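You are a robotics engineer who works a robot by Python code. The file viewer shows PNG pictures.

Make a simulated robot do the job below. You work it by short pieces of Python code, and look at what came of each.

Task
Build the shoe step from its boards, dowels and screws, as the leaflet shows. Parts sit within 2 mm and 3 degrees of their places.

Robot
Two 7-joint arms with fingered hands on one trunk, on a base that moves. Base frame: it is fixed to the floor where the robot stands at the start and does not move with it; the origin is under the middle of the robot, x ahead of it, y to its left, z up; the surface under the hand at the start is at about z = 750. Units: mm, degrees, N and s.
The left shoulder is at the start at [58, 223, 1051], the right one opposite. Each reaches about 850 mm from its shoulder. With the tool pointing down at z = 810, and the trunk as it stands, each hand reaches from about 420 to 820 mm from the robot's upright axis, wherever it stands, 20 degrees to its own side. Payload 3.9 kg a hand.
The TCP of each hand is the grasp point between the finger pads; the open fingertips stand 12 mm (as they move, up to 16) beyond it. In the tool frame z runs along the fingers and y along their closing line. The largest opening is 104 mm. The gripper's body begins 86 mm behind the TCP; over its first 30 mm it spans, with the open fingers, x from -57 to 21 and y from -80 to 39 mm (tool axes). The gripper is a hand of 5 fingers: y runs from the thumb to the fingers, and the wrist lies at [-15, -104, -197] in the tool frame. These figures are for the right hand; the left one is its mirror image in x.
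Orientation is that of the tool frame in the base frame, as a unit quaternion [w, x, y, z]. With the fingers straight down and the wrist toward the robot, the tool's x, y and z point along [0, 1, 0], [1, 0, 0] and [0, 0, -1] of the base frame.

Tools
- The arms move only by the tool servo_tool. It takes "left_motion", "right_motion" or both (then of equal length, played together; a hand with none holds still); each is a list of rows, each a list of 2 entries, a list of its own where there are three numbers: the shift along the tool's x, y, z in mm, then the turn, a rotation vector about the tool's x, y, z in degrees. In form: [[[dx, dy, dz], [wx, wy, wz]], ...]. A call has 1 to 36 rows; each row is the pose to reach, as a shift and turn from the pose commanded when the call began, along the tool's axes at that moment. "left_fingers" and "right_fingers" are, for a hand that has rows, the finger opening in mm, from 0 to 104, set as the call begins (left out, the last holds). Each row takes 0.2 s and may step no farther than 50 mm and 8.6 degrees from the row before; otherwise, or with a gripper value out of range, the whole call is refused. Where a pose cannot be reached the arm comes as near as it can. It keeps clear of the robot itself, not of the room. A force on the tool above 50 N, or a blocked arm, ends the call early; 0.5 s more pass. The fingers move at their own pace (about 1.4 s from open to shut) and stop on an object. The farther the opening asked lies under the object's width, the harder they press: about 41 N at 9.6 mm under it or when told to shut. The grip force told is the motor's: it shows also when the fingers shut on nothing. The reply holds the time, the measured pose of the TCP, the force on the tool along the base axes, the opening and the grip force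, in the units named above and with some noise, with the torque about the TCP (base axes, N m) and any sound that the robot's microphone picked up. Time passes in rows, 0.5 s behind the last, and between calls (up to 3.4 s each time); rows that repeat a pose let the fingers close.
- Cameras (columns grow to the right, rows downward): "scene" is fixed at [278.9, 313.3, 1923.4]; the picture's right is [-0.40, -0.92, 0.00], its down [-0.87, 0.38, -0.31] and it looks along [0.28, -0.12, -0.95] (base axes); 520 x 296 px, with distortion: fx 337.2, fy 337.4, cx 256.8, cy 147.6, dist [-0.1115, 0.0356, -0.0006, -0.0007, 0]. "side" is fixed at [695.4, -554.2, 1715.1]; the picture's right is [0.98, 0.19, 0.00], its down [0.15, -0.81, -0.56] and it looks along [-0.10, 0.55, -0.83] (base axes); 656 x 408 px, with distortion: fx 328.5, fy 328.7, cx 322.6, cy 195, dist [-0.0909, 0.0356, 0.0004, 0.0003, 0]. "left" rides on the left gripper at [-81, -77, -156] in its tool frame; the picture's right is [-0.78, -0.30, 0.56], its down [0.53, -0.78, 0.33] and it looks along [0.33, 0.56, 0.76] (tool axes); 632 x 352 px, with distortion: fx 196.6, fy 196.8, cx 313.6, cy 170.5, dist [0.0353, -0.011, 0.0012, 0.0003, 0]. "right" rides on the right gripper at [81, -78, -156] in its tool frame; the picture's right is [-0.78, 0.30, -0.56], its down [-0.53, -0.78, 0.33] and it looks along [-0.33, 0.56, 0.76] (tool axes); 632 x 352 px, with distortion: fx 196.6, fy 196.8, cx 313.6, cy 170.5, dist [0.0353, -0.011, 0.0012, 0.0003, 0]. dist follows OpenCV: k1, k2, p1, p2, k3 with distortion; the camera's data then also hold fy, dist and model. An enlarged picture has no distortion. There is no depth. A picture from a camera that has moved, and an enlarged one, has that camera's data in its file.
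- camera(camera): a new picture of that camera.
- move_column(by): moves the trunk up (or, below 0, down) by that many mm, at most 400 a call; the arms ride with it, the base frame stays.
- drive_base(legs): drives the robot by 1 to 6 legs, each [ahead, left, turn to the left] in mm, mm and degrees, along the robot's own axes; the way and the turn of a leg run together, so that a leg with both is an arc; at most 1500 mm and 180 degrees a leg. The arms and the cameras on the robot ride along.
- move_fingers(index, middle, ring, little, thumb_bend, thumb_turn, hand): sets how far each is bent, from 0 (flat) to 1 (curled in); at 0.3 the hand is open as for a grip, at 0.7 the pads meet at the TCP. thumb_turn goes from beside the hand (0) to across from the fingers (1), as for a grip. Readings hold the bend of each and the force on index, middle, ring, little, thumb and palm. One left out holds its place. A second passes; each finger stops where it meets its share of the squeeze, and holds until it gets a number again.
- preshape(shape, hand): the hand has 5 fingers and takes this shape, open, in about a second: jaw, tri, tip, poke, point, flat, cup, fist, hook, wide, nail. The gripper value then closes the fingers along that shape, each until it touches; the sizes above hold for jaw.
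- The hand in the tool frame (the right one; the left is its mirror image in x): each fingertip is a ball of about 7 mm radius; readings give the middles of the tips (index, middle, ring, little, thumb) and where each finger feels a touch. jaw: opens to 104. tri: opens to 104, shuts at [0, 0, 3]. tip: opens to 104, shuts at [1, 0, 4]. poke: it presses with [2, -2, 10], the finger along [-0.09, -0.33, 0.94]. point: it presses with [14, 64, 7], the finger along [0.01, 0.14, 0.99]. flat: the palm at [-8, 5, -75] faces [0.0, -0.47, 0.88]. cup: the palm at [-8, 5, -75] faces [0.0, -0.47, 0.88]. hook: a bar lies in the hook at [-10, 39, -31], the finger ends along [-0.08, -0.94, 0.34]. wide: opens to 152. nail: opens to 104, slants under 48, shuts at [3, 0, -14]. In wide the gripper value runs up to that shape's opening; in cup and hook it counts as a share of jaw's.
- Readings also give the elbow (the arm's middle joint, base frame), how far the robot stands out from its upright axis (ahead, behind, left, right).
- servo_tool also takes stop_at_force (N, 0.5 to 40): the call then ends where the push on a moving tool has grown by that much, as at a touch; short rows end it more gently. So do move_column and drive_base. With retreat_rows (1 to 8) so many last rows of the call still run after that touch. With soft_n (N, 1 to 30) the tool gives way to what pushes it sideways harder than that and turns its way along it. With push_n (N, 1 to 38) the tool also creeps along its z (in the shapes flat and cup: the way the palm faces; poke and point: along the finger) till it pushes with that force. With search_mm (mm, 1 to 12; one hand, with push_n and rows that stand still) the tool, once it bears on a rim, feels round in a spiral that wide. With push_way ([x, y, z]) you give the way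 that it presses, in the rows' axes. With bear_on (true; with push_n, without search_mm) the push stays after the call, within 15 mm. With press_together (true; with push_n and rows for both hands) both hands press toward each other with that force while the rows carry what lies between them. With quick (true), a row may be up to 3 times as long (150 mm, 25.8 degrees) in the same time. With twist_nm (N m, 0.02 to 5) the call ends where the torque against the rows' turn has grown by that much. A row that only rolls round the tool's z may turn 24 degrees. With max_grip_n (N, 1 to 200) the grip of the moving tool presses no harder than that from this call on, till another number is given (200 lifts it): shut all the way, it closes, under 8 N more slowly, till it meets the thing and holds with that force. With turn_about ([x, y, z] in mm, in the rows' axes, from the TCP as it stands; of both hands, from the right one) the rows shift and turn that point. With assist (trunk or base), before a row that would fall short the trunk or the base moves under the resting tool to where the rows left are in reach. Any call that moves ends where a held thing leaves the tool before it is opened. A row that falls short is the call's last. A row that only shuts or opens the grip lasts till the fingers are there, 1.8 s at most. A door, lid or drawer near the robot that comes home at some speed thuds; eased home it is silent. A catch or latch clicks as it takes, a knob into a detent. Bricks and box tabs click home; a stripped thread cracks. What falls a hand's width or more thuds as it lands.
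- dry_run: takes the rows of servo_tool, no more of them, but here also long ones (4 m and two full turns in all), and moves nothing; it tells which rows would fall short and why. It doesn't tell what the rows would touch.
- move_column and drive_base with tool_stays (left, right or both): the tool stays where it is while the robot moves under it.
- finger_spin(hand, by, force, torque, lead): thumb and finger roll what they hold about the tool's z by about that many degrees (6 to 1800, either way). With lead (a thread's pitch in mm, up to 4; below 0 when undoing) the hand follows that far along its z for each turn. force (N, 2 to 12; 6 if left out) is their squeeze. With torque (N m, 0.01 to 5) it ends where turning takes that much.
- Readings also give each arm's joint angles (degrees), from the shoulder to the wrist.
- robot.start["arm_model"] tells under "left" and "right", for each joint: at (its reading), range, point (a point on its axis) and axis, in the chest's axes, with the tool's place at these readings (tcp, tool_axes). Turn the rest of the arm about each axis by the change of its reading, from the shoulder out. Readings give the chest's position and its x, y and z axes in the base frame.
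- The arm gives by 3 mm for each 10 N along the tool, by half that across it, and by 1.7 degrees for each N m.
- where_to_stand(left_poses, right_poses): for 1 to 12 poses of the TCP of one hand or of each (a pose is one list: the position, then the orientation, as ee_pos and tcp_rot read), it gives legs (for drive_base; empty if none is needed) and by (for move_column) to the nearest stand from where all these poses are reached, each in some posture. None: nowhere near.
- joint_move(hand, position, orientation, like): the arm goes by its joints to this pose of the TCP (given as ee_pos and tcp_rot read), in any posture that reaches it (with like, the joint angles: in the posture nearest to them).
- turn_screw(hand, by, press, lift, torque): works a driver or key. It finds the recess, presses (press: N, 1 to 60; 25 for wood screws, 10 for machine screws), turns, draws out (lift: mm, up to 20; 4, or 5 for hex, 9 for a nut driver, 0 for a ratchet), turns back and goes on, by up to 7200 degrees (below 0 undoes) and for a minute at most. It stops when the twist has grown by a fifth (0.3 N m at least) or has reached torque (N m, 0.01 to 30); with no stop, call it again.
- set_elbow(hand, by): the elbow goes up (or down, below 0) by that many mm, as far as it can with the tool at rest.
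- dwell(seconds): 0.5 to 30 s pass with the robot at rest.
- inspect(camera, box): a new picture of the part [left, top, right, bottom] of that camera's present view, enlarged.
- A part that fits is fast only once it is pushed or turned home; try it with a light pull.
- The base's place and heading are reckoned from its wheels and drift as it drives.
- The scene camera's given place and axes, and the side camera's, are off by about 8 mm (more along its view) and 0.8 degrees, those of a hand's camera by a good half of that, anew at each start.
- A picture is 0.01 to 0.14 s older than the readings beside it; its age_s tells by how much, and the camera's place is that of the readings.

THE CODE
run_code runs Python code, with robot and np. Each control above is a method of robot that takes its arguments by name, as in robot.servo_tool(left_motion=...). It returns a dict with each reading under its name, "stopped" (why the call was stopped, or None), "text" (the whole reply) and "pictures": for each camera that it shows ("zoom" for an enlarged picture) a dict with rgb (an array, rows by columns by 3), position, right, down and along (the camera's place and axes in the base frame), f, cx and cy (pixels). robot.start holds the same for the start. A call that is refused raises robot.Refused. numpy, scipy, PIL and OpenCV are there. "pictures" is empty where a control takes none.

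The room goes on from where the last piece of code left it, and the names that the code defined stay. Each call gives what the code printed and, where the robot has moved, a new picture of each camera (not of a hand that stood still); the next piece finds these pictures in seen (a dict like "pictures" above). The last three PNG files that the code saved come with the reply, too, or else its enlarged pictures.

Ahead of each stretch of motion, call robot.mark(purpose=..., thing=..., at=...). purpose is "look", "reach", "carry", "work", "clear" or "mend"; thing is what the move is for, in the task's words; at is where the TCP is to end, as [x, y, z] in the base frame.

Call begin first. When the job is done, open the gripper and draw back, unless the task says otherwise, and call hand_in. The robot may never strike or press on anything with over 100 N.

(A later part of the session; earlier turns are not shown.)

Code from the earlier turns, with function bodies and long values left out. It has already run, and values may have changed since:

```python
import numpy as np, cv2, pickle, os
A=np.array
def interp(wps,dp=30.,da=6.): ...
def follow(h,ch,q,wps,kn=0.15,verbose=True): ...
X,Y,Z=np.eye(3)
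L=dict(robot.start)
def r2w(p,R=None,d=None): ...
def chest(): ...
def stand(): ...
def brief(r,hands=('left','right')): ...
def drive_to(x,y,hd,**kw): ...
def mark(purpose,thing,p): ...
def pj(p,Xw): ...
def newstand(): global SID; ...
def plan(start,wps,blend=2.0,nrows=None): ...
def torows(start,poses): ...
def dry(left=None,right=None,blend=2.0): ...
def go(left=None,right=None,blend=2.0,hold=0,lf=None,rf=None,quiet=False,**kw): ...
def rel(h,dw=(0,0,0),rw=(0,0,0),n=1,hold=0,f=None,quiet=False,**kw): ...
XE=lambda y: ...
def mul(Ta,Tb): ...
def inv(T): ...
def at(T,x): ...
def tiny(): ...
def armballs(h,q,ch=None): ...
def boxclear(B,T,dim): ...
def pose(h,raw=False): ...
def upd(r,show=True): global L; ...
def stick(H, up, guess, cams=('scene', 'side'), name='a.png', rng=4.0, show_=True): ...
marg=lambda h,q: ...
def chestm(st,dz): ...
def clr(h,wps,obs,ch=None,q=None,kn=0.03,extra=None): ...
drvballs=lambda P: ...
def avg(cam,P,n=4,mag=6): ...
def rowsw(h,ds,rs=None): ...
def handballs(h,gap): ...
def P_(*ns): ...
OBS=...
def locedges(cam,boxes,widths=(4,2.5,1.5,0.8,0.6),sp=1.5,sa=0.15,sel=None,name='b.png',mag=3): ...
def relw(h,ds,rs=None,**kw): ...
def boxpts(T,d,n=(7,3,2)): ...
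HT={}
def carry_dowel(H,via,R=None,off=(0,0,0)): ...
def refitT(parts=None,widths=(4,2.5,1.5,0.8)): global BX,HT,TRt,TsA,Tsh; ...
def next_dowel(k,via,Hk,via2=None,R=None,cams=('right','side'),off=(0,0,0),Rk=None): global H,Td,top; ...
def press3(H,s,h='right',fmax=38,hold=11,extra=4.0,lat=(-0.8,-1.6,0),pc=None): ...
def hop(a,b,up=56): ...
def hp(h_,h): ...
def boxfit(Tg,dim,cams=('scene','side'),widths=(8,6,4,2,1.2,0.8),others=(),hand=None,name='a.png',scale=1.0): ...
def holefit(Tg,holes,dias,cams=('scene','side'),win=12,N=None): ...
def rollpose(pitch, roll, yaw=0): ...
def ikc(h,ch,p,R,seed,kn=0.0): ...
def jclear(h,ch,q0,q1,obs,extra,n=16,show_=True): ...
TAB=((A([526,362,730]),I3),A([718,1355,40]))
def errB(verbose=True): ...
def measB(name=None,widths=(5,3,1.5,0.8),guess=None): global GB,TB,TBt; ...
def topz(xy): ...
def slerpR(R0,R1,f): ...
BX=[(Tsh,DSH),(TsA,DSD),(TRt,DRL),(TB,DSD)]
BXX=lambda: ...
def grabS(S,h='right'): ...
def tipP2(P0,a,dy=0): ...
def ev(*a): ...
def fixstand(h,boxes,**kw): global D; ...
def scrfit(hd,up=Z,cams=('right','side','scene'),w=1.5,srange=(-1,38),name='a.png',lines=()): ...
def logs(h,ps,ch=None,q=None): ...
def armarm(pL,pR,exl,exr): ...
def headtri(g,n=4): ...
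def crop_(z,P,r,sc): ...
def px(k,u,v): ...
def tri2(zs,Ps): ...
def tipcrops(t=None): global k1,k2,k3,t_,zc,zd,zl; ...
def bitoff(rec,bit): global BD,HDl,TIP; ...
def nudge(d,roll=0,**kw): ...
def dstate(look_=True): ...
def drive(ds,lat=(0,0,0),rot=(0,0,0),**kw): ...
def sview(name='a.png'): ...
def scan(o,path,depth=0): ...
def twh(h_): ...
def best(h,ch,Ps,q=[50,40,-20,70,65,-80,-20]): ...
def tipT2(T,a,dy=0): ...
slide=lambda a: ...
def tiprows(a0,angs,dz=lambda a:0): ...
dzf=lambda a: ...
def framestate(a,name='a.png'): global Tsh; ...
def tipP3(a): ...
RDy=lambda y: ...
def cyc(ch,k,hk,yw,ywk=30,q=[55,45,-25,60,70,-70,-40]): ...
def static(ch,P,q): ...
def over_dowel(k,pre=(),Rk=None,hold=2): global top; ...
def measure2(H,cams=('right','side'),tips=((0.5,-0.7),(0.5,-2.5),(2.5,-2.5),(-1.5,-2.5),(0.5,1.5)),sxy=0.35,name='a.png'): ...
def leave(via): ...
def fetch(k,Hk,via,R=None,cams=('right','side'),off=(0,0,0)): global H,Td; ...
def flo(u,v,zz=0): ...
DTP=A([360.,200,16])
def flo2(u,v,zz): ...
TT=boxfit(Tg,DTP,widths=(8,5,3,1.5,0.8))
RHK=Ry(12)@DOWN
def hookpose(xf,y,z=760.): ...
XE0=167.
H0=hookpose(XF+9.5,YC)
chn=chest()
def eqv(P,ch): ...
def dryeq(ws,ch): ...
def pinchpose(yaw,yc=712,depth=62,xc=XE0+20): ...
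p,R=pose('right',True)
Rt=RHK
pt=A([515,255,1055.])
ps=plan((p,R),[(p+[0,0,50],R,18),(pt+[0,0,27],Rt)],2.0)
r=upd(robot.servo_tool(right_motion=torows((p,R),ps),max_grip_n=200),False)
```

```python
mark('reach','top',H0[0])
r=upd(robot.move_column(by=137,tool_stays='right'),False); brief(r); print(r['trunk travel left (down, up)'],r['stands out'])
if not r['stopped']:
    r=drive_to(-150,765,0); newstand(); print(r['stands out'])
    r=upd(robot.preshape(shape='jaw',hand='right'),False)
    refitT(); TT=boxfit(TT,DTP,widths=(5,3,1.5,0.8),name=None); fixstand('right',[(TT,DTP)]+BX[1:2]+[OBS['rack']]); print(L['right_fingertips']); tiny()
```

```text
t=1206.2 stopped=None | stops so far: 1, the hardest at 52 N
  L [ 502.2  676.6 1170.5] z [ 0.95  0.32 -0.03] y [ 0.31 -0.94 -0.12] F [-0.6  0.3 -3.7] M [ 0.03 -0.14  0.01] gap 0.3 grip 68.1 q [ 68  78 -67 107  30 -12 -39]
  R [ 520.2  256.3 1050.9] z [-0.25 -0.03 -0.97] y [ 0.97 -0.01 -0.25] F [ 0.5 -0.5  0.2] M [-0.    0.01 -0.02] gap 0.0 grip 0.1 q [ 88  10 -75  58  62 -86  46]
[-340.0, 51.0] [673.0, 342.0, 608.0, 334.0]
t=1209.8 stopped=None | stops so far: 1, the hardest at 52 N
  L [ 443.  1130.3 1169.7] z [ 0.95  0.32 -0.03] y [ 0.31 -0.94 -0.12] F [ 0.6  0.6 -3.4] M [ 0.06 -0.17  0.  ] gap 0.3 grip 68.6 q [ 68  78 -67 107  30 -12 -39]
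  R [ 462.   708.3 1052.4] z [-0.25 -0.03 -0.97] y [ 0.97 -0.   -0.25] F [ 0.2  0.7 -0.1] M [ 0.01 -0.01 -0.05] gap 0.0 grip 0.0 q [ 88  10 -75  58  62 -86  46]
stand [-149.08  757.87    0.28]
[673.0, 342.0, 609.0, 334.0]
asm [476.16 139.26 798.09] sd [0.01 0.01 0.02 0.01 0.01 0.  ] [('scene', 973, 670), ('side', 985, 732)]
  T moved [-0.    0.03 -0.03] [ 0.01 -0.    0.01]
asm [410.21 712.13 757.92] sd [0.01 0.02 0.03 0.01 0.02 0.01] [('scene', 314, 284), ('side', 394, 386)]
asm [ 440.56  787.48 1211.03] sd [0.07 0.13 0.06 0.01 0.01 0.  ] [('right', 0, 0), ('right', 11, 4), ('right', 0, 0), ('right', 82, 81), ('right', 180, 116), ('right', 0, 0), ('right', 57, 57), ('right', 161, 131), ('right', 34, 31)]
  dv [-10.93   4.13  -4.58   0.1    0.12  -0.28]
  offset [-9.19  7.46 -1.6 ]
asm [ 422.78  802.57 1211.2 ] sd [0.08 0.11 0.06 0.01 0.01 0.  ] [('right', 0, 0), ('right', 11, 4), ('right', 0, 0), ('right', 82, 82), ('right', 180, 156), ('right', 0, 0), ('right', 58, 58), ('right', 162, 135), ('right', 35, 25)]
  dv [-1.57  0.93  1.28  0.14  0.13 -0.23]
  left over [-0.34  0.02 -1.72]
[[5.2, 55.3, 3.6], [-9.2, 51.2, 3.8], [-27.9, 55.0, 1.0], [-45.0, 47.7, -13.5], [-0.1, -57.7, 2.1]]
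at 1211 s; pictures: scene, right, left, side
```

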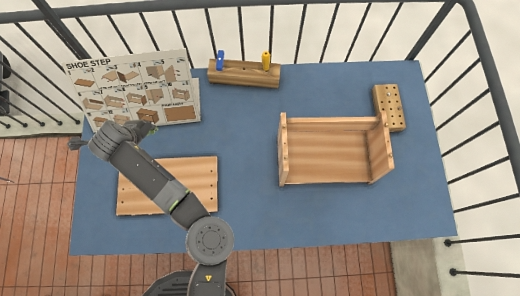

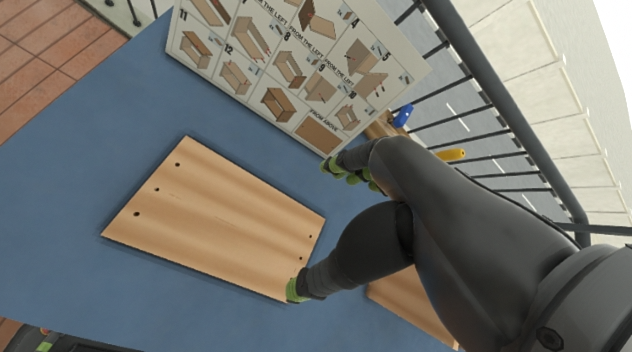

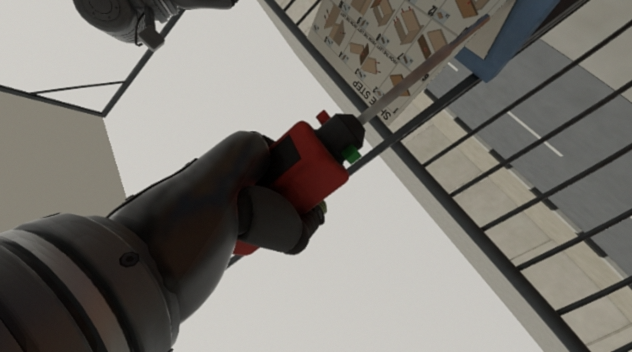

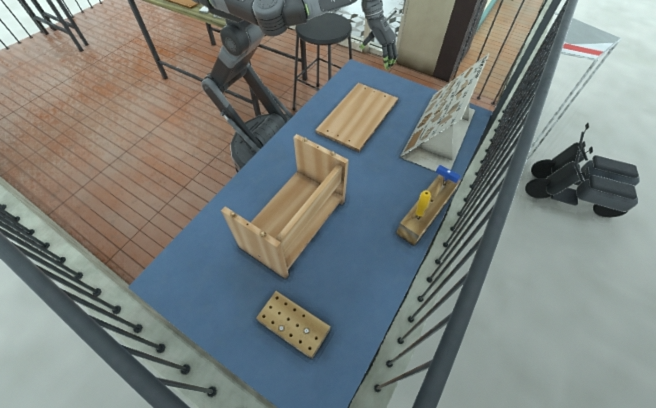

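```python
print(stand()); YC=TT[0][1]; XF=TT[0][0]+100
H0=hookpose(XF+14,YC); ws=[(H0[0]+[4,0,70],RHK),(H0[0]+[0,0,16],RHK,20)]
q=clr('right',ws+[H0],{'top':(TT,DTP),'leaf':OBS['leaf'],'tab':TAB},extra=handballs('right',104)); r=dry(right=ws+[H0])
if 'every row' in r['text']:
    r=go(right=ws,hold=1); locedges('right',[(TT,DTP),BX[1],OBS['rack']],name=None); P=pose('right'); print(at(P,A(L['right_fingertips'])).round(1))
tiny()
```

```text
[-158.27  765.33    0.28]
  err 0.0 marg 22 {'top': -7, 'leaf': 111, 'tab': 2} rail 430 end [ 66  -1 -83  30  54 -52  40]
rows 10 every row is in reach
right fingertips at the last pose, as now bent (base frame): [[747.0, 476.0, 761.0], [746.0, 459.0, 760.0], [741.0, 443.0, 764.0], [735.0, 428.0, 783.0], [643.0, 511.0, 787.0]]
t=1213.6 stopped=None | right joints allow a turn about the tool's z of: [20.0, -30.0] | stops so far: 1, the hardest at 52 N
  R [466.3 717.2 792.3] z [-0.21  0.   -0.98] y [ 0.98 -0.01 -0.21] F [0.2 0.2 0.5] M [-0.01 -0.03 -0.01] gap 98.0 grip 0.1 q [ 66   1 -80  34  51 -55  42]
asm [430.3  802.   950.78] sd [0.05 0.09 0.06 0.01 0.01 0.01] [('right', 34, 34), ('right', 6, 6), ('right', 88, 67), ('right', 19, 19), ('right', 59, 59), ('right', 189, 109), ('right', 0, 0), ('right', 29, 28), ('right', 1, 1)]
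  dv [ 0.79  1.41  0.71  0.24 -0.02 -0.17]
[[518.1 721.7 777. ]
 [524.  704.8 775. ]
 [525.6 688.8 779.2]
 [527.1 673.1 798.6]
 [407.7 716.7 801.9]]
at 1214 s; pictures: scene, right, side
```

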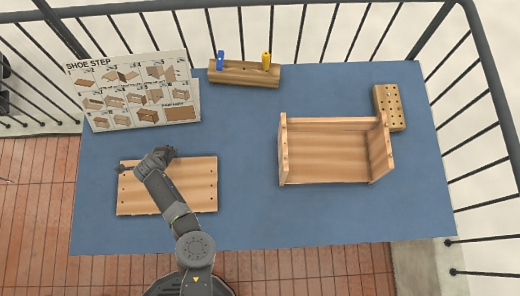

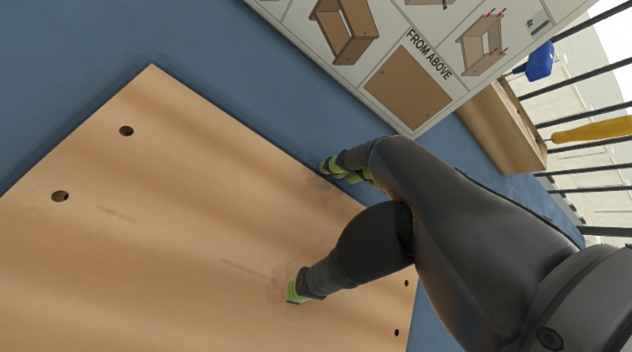

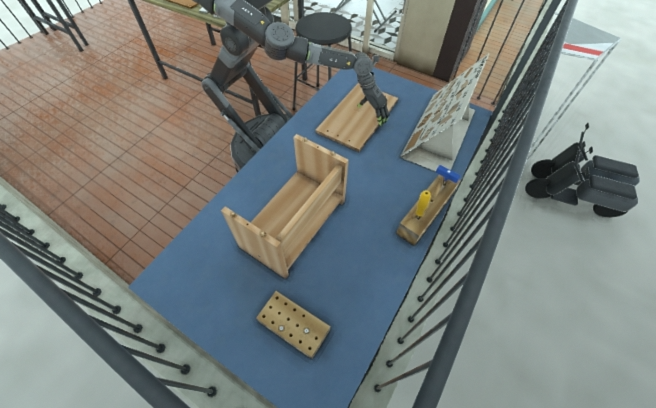

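```python
r=relw('right',[(3,-0.5,-3),(4,-1,-9),(4,-1,-14),(4,-1,-15.2),(4,-1,-15.2)],f=104)
locedges('right',[(TT,DTP),BX[1],OBS['rack']],name=None); P=pose('right'); print(at(P,A(L['right_fingertips'])).round(1),L['right_finger forces']); tiny()
```

```text
t=1214.8 stopped=None | right joints allow a turn about the tool's z of: [10.0, -20.0] | stops so far: 1, the hardest at 52 N
  R [471.8 716.5 776.7] z [-0.21  0.   -0.98] y [ 0.98 -0.   -0.21] F [-0.3  0.7  0.4] M [-0.01  0.01  0.01] gap 98.0 grip 0.1 q [ 65  -3 -79  26  52 -52  38]
asm [436.62 801.11 934.92] sd [0.05 0.09 0.06 0.01 0.01 0.01] [('right', 37, 37), ('right', 6, 6), ('right', 92, 68), ('right', 12, 12), ('right', 54, 54), ('right', 185, 129), ('right', 0, 0), ('right', 3, 2), ('right', 12, 10)]
  dv [ 0.49  1.95  0.14  0.28  0.02 -0.19]
[[522.9 721.2 761.7]
 [528.8 704.3 759.7]
 [530.5 688.3 763.8]
 [532.  672.6 783.2]
 [412.5 716.1 786.6]] [0.0, 0.0, 0.0, 0.0, 0.0, 0.1]
at 1215 s; pictures: scene, right, side
```

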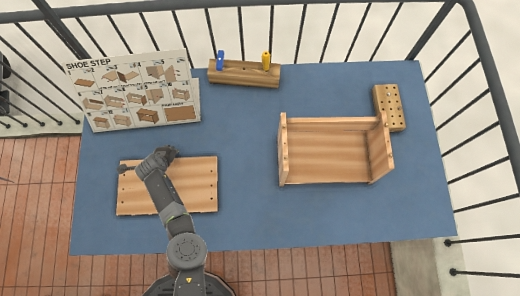

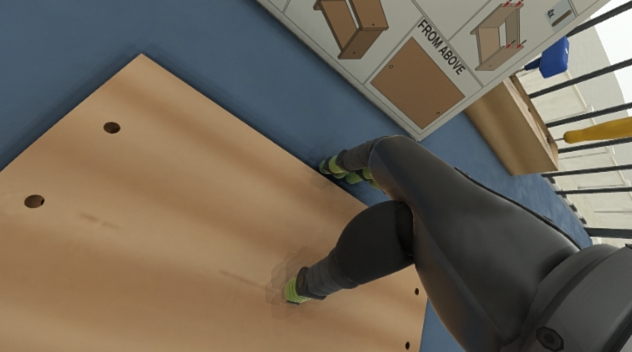

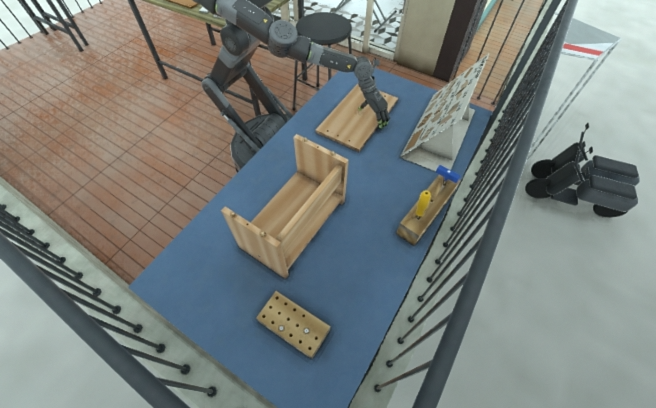

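```python
mark('carry','top',hookpose(XE0+127,YC)[0])
xs=[3,8,16,28,44,62,80,96,108,115]
r=relw('right',[(-x,-min(5,2+x*0.4),0.3) for x in xs])
TT=boxfit((TT[0]-[107,0,0],TT[1]),DTP,widths=(14,8,5,3,1.5,0.8)); print('yaw %.1f'%np.degrees(np.arctan2(-TT[1][0,0],TT[1][1,0])))
locedges('right',[(TT,DTP),BX[1]],name=None); P=pose('right'); print(at(P,A(L['right_fingertips'])).round(1),L['right_finger forces']); P_('XE')
```

```text
t=1217.2 stopped=None | right joints allow a turn about the tool's z of: [80.0, -90.0] | stops so far: 1, the hardest at 52 N
  R [357.4 711.6 778. ] z [-0.21  0.   -0.98] y [ 0.98 -0.01 -0.21] F [ 2.  -0.5  1.9] M [ 0.01 -0.14 -0.02] gap 97.7 grip 0.1 q [ 61  18 -86  76  40 -66  68]
asm [305.84 714.16 758.28] sd [0.01 0.02 0.02 0.01 0.01 0.01] [('scene', 260, 185), ('side', 359, 343)]
yaw -1.6
asm [320.41 795.98 935.55] sd [0.16 0.26 0.12 0.04 0.04 0.02] [('right', 42, 42), ('right', 13, 13), ('right', 0, 0), ('right', 8, 8), ('right', 52, 49), ('right', 37, 21), ('right', 0, 0), ('right', 14, 13), ('right', 4, 3)]
  dv [ 1.07  0.58  0.04  0.11 -0.04 -0.22]
[[411.8 716.4 762.7]
 [412.7 699.7 762.4]
 [415.4 683.3 765.8]
 [418.3 667.7 785.1]
 [298.9 711.4 788.4]] [2.7, 0.3, 0.0, 0.0, 0.0, 0.0]
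e0,e1=tableedge(M0['scene']); XE=lambda y:e0+(e1-e0)*(y+250)/1250
at 1217 s; pictures: scene, right, side, a.png
```

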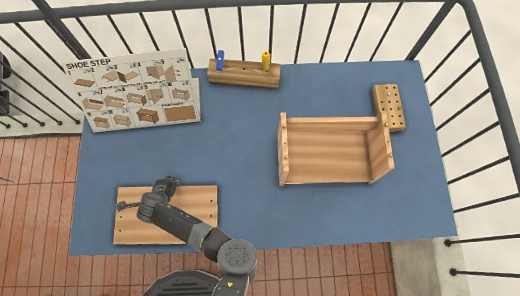

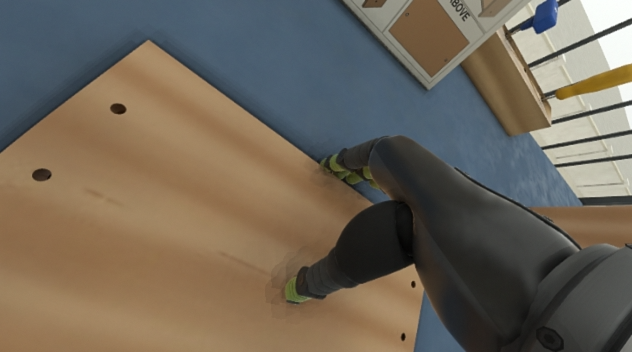

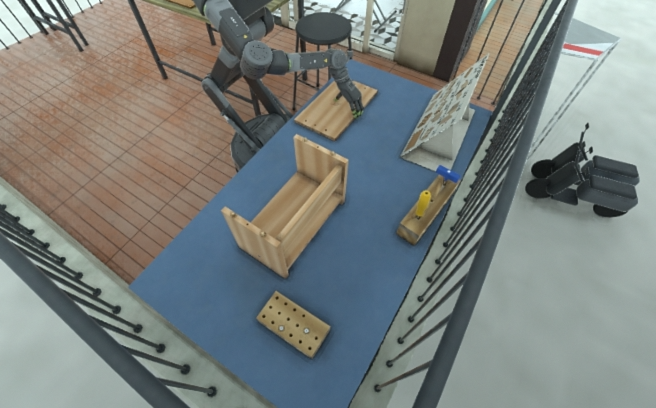

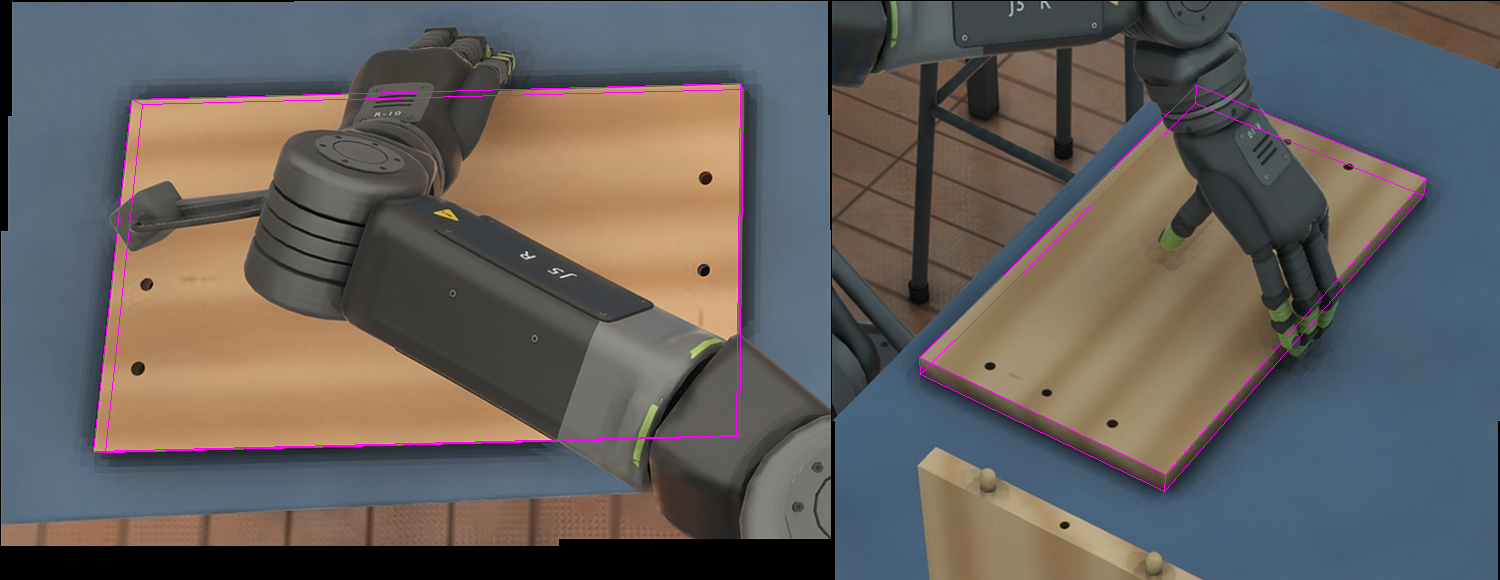

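```python
def edgeat(cam,y):
    z=avg(cam,A([167,y,750.3]),2,6); xs=np.arange(150,185,0.1); P_3=np.stack([np.stack([xs,np.full_like(xs,y+d),np.full_like(xs,750.3)],1) for d in range(-20,21,4)]); uv=pj(z,P_3).astype(np.float32)
    c=cv2.remap(z['rgb'],uv[...,0],uv[...,1],cv2.INTER_LINEAR).astype(float).mean(0); b=c[:,2]-c[:,0]; g_=np.gradient(cv2.GaussianBlur(b[None],(0,0),4)[0]); return round(float(xs[g_.argmax()]),1)
print(XE(712),[edgeat('scene',y) for y in (600,720,850)],[edgeat('side',y) for y in (450,480)])
XEt=edgeat('scene',720); dx=TT[0][0]-(XEt+22); print(dx)
fs=[0.04,0.12,0.24,0.38,0.53,0.68,0.81,0.91,0.97,1.0]; ds=[(-dx*f,2.5*min(1,3*f),-1.0*min(1,3*f)) for f in fs]
d_=robot.dry_run(right_motion=rowsw('right',ds)); print(d_['text'][:80])
if 'every row' in d_['text'] and 160<XEt<175:
    r=relw('right',ds); TT=boxfit((TT[0]-[dx,0,0],TT[1]),DTP,widths=(10,6,3,1.5,0.8)); print('yaw %.1f'%np.degrees(np.arctan2(-TT[1][0,0],TT[1][1,0])),TT[1][:,2].round(3))
```

```text
171.3577295127541 [173.2, 174.0, 174.6] [175.0, 175.2]
109.83960909032459
every row is in reach
right fingertips at the last pose, as now bent (base frame
t=1219.9 stopped=None | right joints allow a turn about the tool's z of: [120.0, -200.0] | stops so far: 1, the hardest at 52 N
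  R [245.7 714.5 778.2] z [-0.21  0.   -0.98] y [ 0.98 -0.   -0.21] F [ 3.1 -0.2 -0.5] M [-0.04 -0.01 -0.02] gap 101.1 grip 0.0 q [ 55  26 -90 100  30 -77  82]
asm [197.03 718.04 758.  ] sd [0.01 0.03 0.03 0.01 0.01 0.01] [('scene', 280, 267), ('side', 379, 357)]
yaw -2.4 [ 0. -0.  1.]
at 1220 s; pictures: scene, right, side, a.png
```

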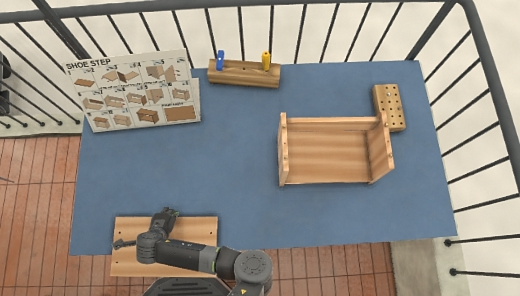

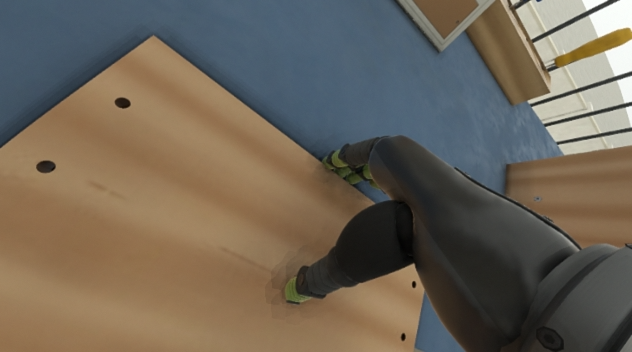

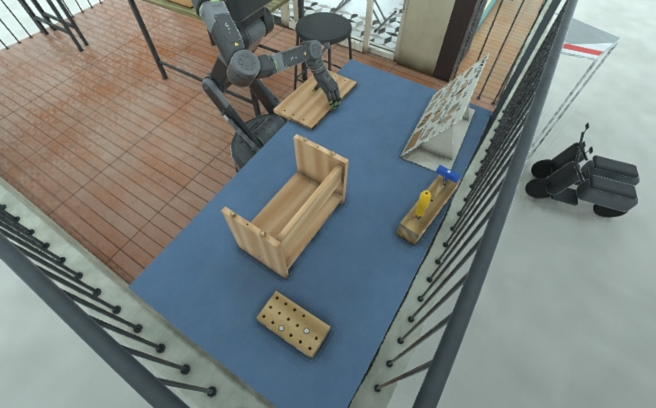

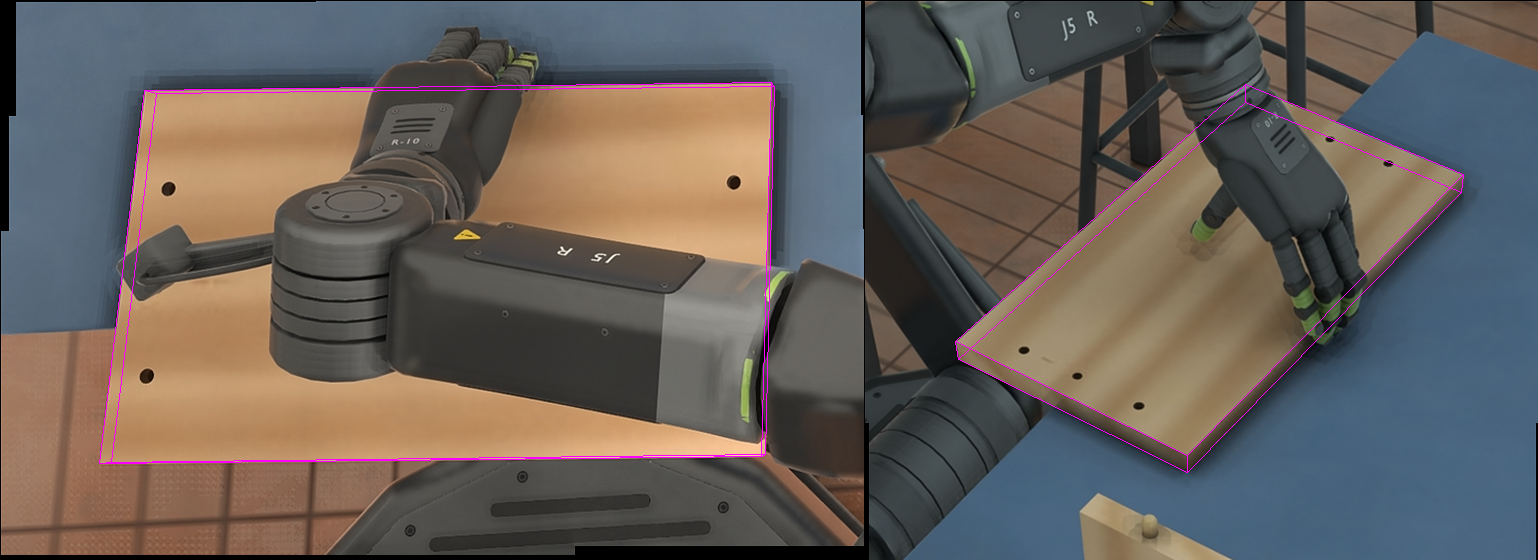

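```python
mark('reach','top',A([158,718,758.]))
r=relw('right',[(5,0,0),(10,0,4),(13,0,20),(18,0,50),(30,0,80),(40,0,92)])
r=drive_to(-222,765,0); newstand(); print(r['stands out'])
TT=boxfit(TT,DTP,widths=(5,3,1.5,0.8),name=None); fixstand('right',[(TT,DTP),BX[1]]); print(stand()); tiny()
TAB=((A([530,362,730.3]),np.eye(3)),A([712,1355,40.]))
yawT=np.degrees(np.arctan2(-TT[1][0,0],TT[1][1,0])); RPn=rollpose(90,-190,yawT+4); Pp=(at(TT,[0,100-61,0]),RPn); print(Pp[0])
pre=(Pp[0]-[86,3,0],RPn); pr,Rr=pose('right')
wr=[(A([165,665,880.]),rollpose(30,-85,0)),(A([75,690,835.]),rollpose(72,-165,2)),(pre[0]+[-6,-3,22],rollpose(88,-187,2)),pre+(16,)]
q=clr('right',wr,{'top':(TT,DTP),'tab':TAB},extra=handballs('right',64)); r=dry(right=wr+[Pp])
lg=logs('right',plan(pose('right'),wr)); print([q[4:].round().astype(int).tolist() for q in lg[2::3]])
```

```text
t=1222.0 stopped=None | right joints allow a turn about the tool's z of: [130.0, -170.0] | stops so far: 1, the hardest at 52 N
  R [286.3 715.3 871.1] z [-0.21  0.   -0.98] y [ 0.98 -0.   -0.21] F [ 0.1  0.1 -0.2] M [ 0.    0.02 -0.01] gap 103.2 grip 0.1 q [ 65  26 -84 102  42 -83  77]
t=1223.4 stopped=None | stops so far: 1, the hardest at 52 N
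  L [ 371.3 1132.6 1171.5] z [ 0.95  0.31 -0.03] y [ 0.3  -0.94 -0.12] F [ 0.1 -0.3 -3.7] M [ 0.05 -0.18  0.  ] gap 0.3 grip 68.6 q [ 68  78 -68 107  30 -12 -39]
  R [222.2 711.5 870.9] z [-0.21  0.   -0.98] y [ 0.98 -0.01 -0.21] F [ 0.2  0.2 -0.1] M [-0.01 -0.   -0.01] gap 103.2 grip 0.0 q [ 65  26 -84 102  42 -83  77]
stand [-222.78  759.1    -0.02]
[603.0, 343.0, 608.0, 409.0]
asm [196.71 718.13 757.96] sd [0.01 0.02 0.03 0.01 0.01 0.01] [('scene', 249, 233), ('side', 406, 399)]
asm [ 187.34  794.4  1030.39] sd [0.06 0.06 0.04 0.01 0.01 0.  ] [('right', 30, 30), ('right', 9, 9), ('right', 0, 0), ('right', 43, 43), ('right', 82, 82), ('right', 144, 117), ('right', 58, 42), ('right', 76, 74), ('right', 23, 1)]
  dv [-1.44  0.84  0.65  0.18  0.21 -0.23]
  offset [-0.17  0.09 -0.99]
asm [ 186.38  793.95 1030.63] sd [0.07 0.08 0.05 0.01 0.01 0.01] [('right', 30, 30), ('right', 9, 9), ('right', 0, 0), ('right', 44, 44), ('right', 82, 82), ('right', 144, 129), ('right', 58, 19), ('right', 76, 68), ('right', 23, 15)]
  dv [-1.67 -0.06  0.99  0.04  0.25 -0.25]
  left over [ 0.27  0.31 -1.18]
[-222.94  759.19   -0.02]
[157.74 719.76 758.  ]
  err 0.0 marg 10 {'top': 8, 'tab': 86} rail 620 end [  41   12 -123  102  -15 -103  -68]
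rows 34 every row is in reach
right fingertips at the last pose, as now bent (base frame): [[408.0, 589.0, 706.0], [413.0, 604.0, 698.0], [415.0, 620.0, 696.0], [403.0, 642.0, 695.0], [415.0, 613.0, 817.0]]
[[38, -77, 69], [31, -67, 54], [26, -55, 37], [27, -40, 16], [29, -37, -5], [24, -51, -19], [16, -66, -33], [8, -80, -48], [-5, -94, -62], [-19, -102, -72]]
at 1223 s; pictures: scene, right, left, side
```

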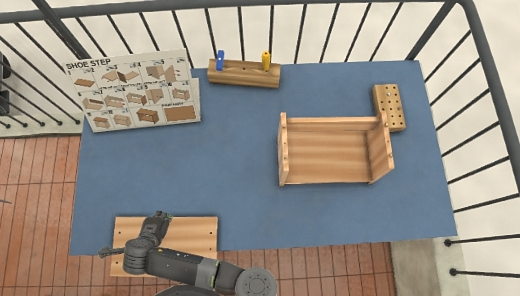

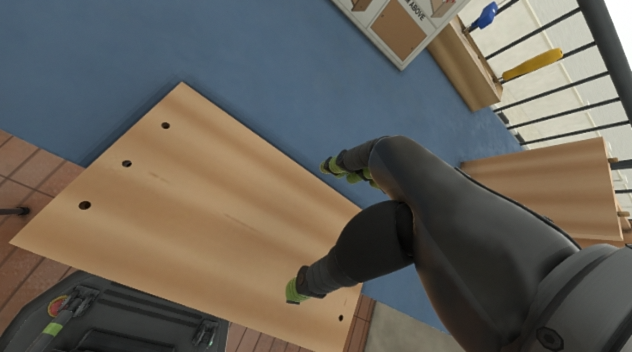

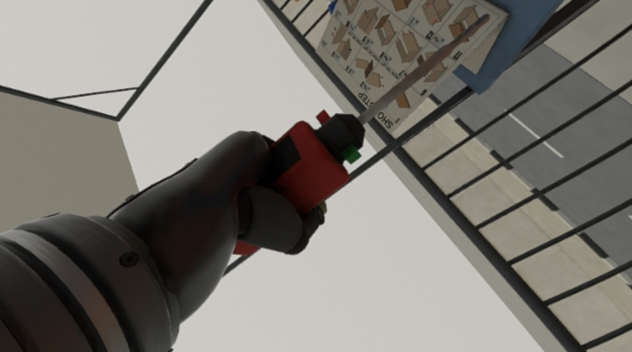

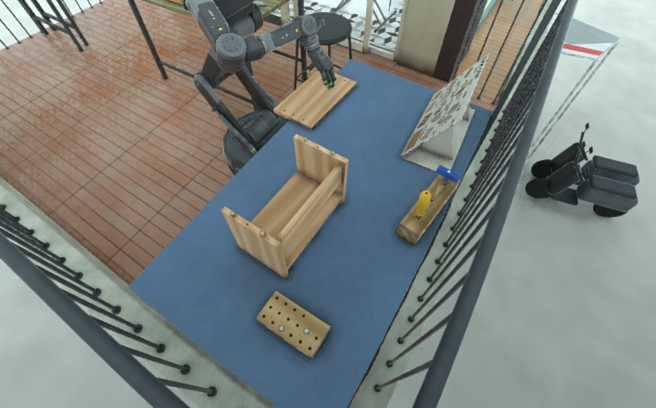

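```python
pre=(Pp[0]-[92,3,0],RPn)
wr=[(A([160,665,885.]),rollpose(30,-85,0)),(A([64,690,845.]),rollpose(72,-165,2)),(pre[0]+[-6,-3,28],rollpose(88,-187,2),25),pre+(14,)]
ps=plan(pose('right'),wr); lg=logs('right',ps); print([round(boxclear(armballs('right',q_)[1:]+handballs('right',66)(P),TT,DTP)) for q_,P in zip(lg,ps)])
r=dry(right=wr+[Pp])
if 'every row' in r['text']:
    r=go(right=wr,rf=66); print(L['right_elbow'])
    TT=boxfit(TT,DTP,widths=(5,3,1.5,0.8),name=None); locedges('right',[(TT,DTP),BX[1]],name=None); P=pose('right'); print(at(inv(TT),at(P,A(L['right_fingertips']))).round(1),at(inv(TT),P[0]).round(1)); tiny()
```

```text
[84, 86, 89, 92, 94, 96, 98, 100, 101, 101, 103, 104, 105, 104, 98, 91, 84, 77, 71, 64, 58, 53, 50, 48, 48, 46, 38, 30, 27, 25, 26, 30, 32]
rows 35 every row is in reach
right fingertips at the last pose, as now bent (base frame): [[408.0, 589.0, 706.0], [413.0, 604.0, 698.0], [415.0, 620.0, 696.0], [403.0, 642.0, 695.0], [415.0, 613.0, 817.0]]
t=1230.4 stopped=None | right joints allow a turn about the tool's z of: [220.0, -20.0] | stops so far: 1, the hardest at 52 N
  R [ 64.6 720.3 759.7] z [1.   0.02 0.  ] y [ 0.01 -0.17 -0.99] F [0.3 0.4 0.6] M [-0.04  0.01 -0.03] gap 69.0 grip 0.0 q [  45    8 -129  102  -10 -105  -61]
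[193.8, 457.4, 979.0]
asm [196.66 718.14 757.92] sd [0.01 0.02 0.03 0.01 0.01 0.01] [('scene', 338, 332), ('side', 432, 420)]
asm [-80.46 651.8  842.68] sd [0.04 0.06 0.04 0.01 0.01 0.  ] [('right', 91, 59), ('right', 0, 0), ('right', 0, 0), ('right', 181, 147), ('right', 103, 103), ('right', 0, 0), ('right', 0, 0), ('right', 193, 189), ('right', 0, 0)]
  dv [-3.4  -4.32 -0.74 -0.06  0.15 -0.15]
[[-20.2 126.3 -37.1]
 [ -3.9 127.5 -41.2]
 [ 11.5 133.6 -44.8]
 [ 26.  146.2 -49.3]
 [ -1.  130.   40.7]] [ -8.2 132.1   0.5]
at 1230 s; pictures: scene, right, side
```

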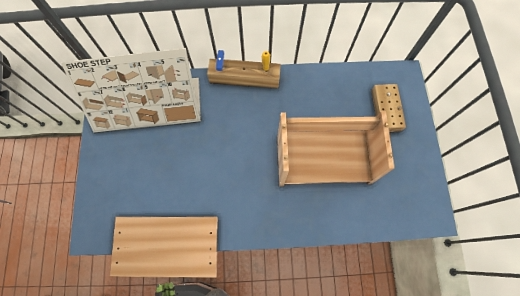

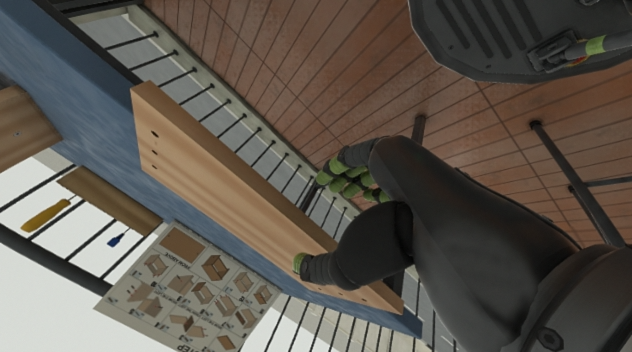

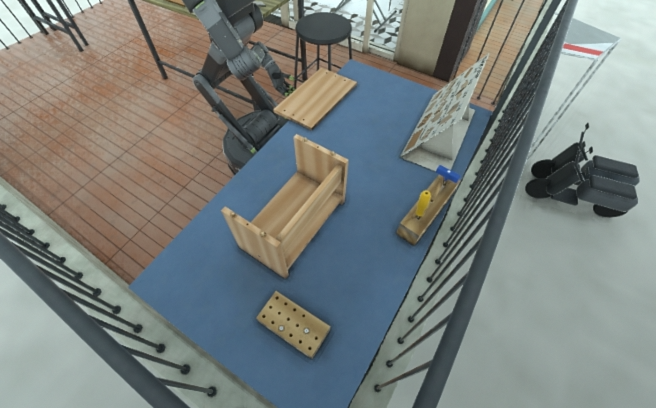

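```python
Pp=(at(TT,[0,39,0]),RPn); GT=mul(inv(TT),Pp); print(r2w(L['right_elbow']).round())
def flipsim(ws,q=None,start=None,show_=True):
    start=start or Pp; ch=chest(); q=A(L['right_joint angles'],float) if q is None else q
    w,lg0=follow('right',ch,q,[pose('right'),start],0.03,verbose=False); ps=plan(start,ws); w,lg=follow('right',ch,lg0[-1],[start]+ps,0.03,verbose=False); lg=lg[1:]
    CH=(ch[0]+ch[1]@A([0,0,-110.]),ch[1]); o=dict(tab=1e9,frame=1e9,chest=1e9,arm=1e9,left=1e9); my=0; BLf=armballs('left',L['left_joint angles'])+drvballs(pose('left'))
    for i,(q_,P) in enumerate(zip(lg,ps)):
        Tb=mul(P,inv(GT)); pts=[(x,0) for x in boxpts(Tb,DTP,(9,5,2))]
        if i>3: o['tab']=min(o['tab'],boxclear(pts,*TAB))
        o['frame']=min(o['frame'],min(boxclear(pts,*b) for b in BX)); o['chest']=min(o['chest'],boxclear(pts,CH,A([260,380,400.])))
        o['arm']=min(o['arm'],boxclear(armballs('right',q_)[3:],Tb,DTP)); o['left']=min(o['left'],boxclear(BLf,Tb,DTP))
        m=P[1].T@np.cross((Tb[0]-at(P,[0,0,4]))/1000,[0,0,-7.9]); my=max(my,abs(m[1]))
    print('err %.1f marg %.0f rows %d'%(w,min(marg('right',q_) for q_ in lg),len(ps)),{k:round(v) for k,v in o.items()},'twist in pinch %.2f'%my)
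    if show_: print([q_.round().astype(int).tolist() for q_ in lg[::5]],lg[-1].round())
W=[(Pp[0]+[3,-2,40],rollpose(91,-190,1.6),14),(A([225,625,950.]),rollpose(64,-168,0)),(A([270,545,1060.]),rollpose(35,-105,0)),(A([280,555,1115.]),rollpose(62,-45,0)),(A([275,585,1100.]),rollpose(94,-12.5,0))]
flipsim(W)
flipsim(W,q=A([-2,14,-58,113,-43,-78,-123.]))
```

```text
[ 10. 506. 979.]
err 0.0 marg 14 rows 34 {'tab': 47, 'frame': 160, 'chest': 209, 'arm': 66, 'left': 299} twist in pinch 0.18
[[33, 17, -99, 96, -23, -87, -86], [38, 29, -81, 120, -1, -90, -98], [53, 44, -56, 122, 54, -85, -94], [57, 51, -45, 111, 81, -77, -80], [45, 61, -34, 115, 84, -52, -61], [19, 52, -15, 128, 37, -33, -18], [0, 18, -7, 122, 14, 0, -19]] [ -1.   8.  -8. 113.  13.  20. -21.]
err 0.0 marg 9 rows 34 {'tab': 47, 'frame': 160, 'chest': 209, 'arm': 66, 'left': 299} twist in pinch 0.18
[[3, 13, -62, 96, -44, -69, -113], [10, 18, -51, 120, -15, -86, -127], [33, 25, -28, 122, 40, -105, -112], [43, 37, -22, 111, 70, -95, -85], [34, 44, -12, 115, 75, -71, -65], [15, 31, -1, 128, 47, -49, -43], [0, 18, -7, 122, 44, 0, -49]] [  1.  18. -16. 113.  42.  25. -46.]
at 1230 s; pictures: none, as the robot has not moved
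```

```python
mark('reach','top',Pp[0]); P=pose('right')
r=go(right=[(Pp[0]-Pp[1][:,2]*45,RPn,22),(Pp[0]-Pp[1][:,2]*10,RPn,16),Pp+(6,)],hold=1)
TT=boxfit(TT,DTP,widths=(5,3,1.5,0.8),name='a.png'); locedges('right',[(TT,DTP),BX[1]],name=None); P=pose('right'); print(at(inv(TT),at(P,A(L['right_fingertips']))).round(1),at(inv(TT),P[0]).round(1),at(P,A(L['right_fingertips']))[:,0].round(1),L['right_finger forces'])
```

```text
t=1232.6 stopped=None | right joints allow a turn about the tool's z of: [200.0, -90.0] | stops so far: 1, the hardest at 52 N
  R [159.2 722.7 757.8] z [ 1.    0.02 -0.  ] y [ 0.   -0.18 -0.98] F [ 0.2 -0.2 -0.4] M [0.   0.   0.04] gap 69.0 grip 0.1 q [  45   13 -114   94  -12  -91  -74]
asm [196.67 718.13 757.91] sd [0.01 0.02 0.03 0.01 0.01 0.01] [('scene', 331, 326), ('side', 424, 412)]
asm [ 14.58 651.42 840.05] sd [0.04 0.11 0.08 0.01 0.01 0.01] [('right', 110, 105), ('right', 36, 34), ('right', 0, 0), ('right', 71, 36), ('right', 76, 56), ('right', 0, 0), ('right', 0, 0), ('right', 84, 80), ('right', 7, 7)]
  dv [-0.98 -0.88 -1.04  0.07  0.07 -0.23]
[[-10.9  32.6 -37.6]
 [  5.4  33.7 -41.9]
 [ 20.7  39.8 -45.7]
 [ 35.2  52.3 -50.4]
 [  9.3  36.1  40. ]] [ 1.5 38.3 -0.1] [163.6 163.2 157.7 145.9 161. ] [0.0, 0.0, 0.0, 0.0, 0.0, 0.0]
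at 1233 s; pictures: scene, right, side, a.png
```

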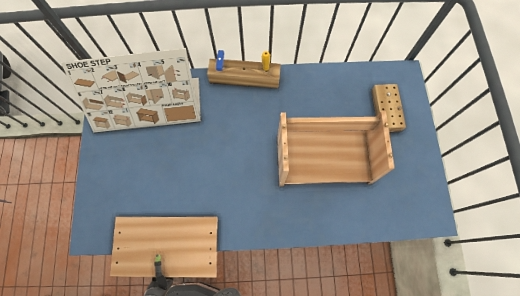

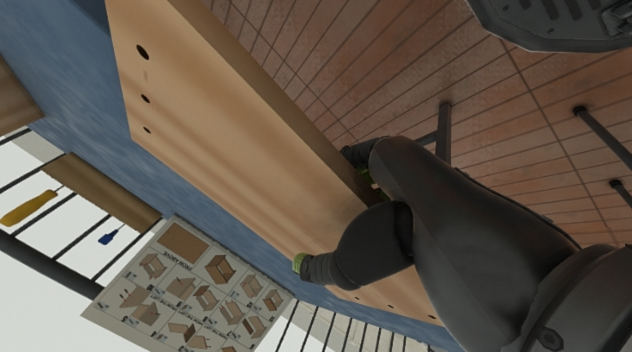

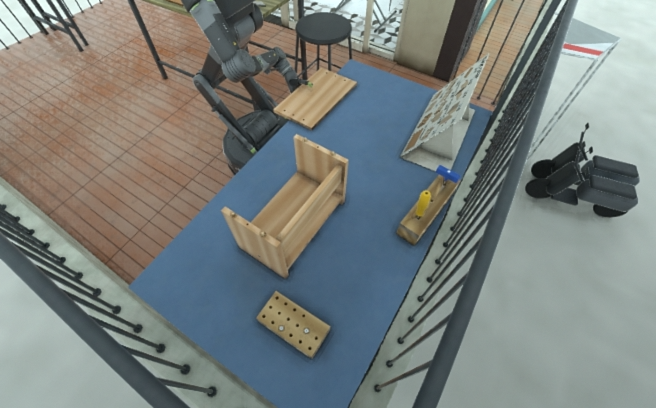

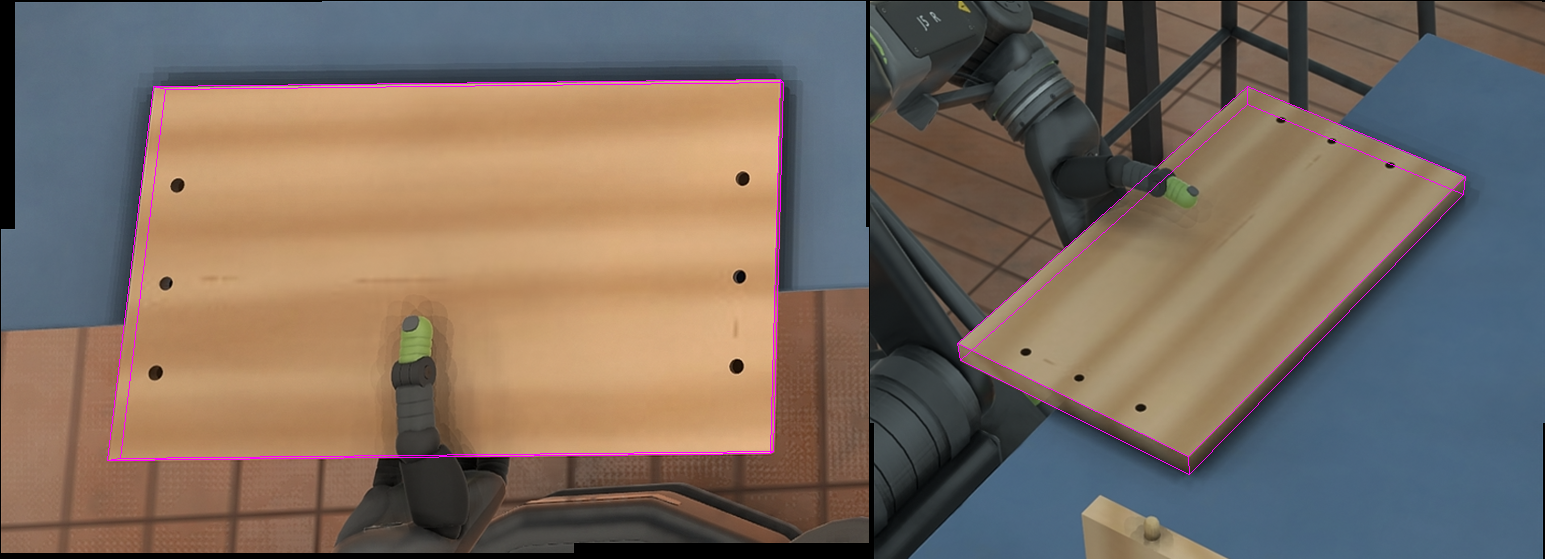

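```python
r=rel('right',f=0,max_grip_n=200,hold=1); print(L['right_finger forces'],L['right_fingertips'])
mark('carry','top',A([420,141,982.]))
r=relw('right',[(0,0,3),(0,0,9),(1,0,18),(2,0,28),(3,0,36),(3,0,38)],[(0,-0.7,0),(0,-1.6,0),(0,-2.5,0),(0,-3,0),(0,-3,0),(0,-3,0)])
TT=boxfit(mul(pose('right'),inv(GT)),DTP,widths=(12,8,5,3,1.5,0.8)); GT=mul(inv(TT),pose('right')); print(TT[0],TT[1][:,2].round(3),GT[0].round(1),L['right_finger forces'],L['right_touch'])
```

```text
t=1235.6 stopped=None | right joints allow a turn about the tool's z of: [200.0, -90.0] | stops so far: 1, the hardest at 52 N
  R [158.5 723.9 758.2] z [ 1.    0.02 -0.  ] y [ 0.   -0.18 -0.98] F [-1.4 -0.6  0. ] M [-0.14  0.03 -0.02] gap 6.8 grip 41.4 q [  45   13 -114   94  -12  -91  -74]
[19.2, 14.8, 5.7, 0.1, 38.6, 0.0] [[6.9, 13.0, 3.8], [-9.5, 10.9, 4.7], [-27.5, 7.3, -1.1], [-43.4, 7.3, -11.9], [1.9, -12.5, 1.8]]
t=1237.3 stopped=None | right joints allow a turn about the tool's z of: [220.0, -40.0] | stops so far: 1, the hardest at 52 N
  R [160.9 723.2 795.5] z [1.   0.03 0.05] y [ 0.05 -0.18 -0.98] F [ 0.2  0.7 -8.8] M [0.04 0.29 0.01] gap 6.5 grip 41.2 q [  47   14 -114  100  -13  -96  -76]
asm [198.99 717.31 794.23] sd [0.01 0.02 0.02 0.01 0.01 0.01] [('scene', 286, 279), ('side', 424, 407)]
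[198.99 717.31 794.23] [ 0.05 -0.1   0.99] [ 5.5 38.1 -1.3] [24.2, 14.9, 4.4, 0.0, 35.8, 0.0] [[7.7, 9.7, 5.0], [-7.6, 6.4, 5.6], [-25.5, 0.7, 0.0], None, [2.6, -7.8, 1.8]]
at 1237 s; pictures: scene, right, side, a.png
```

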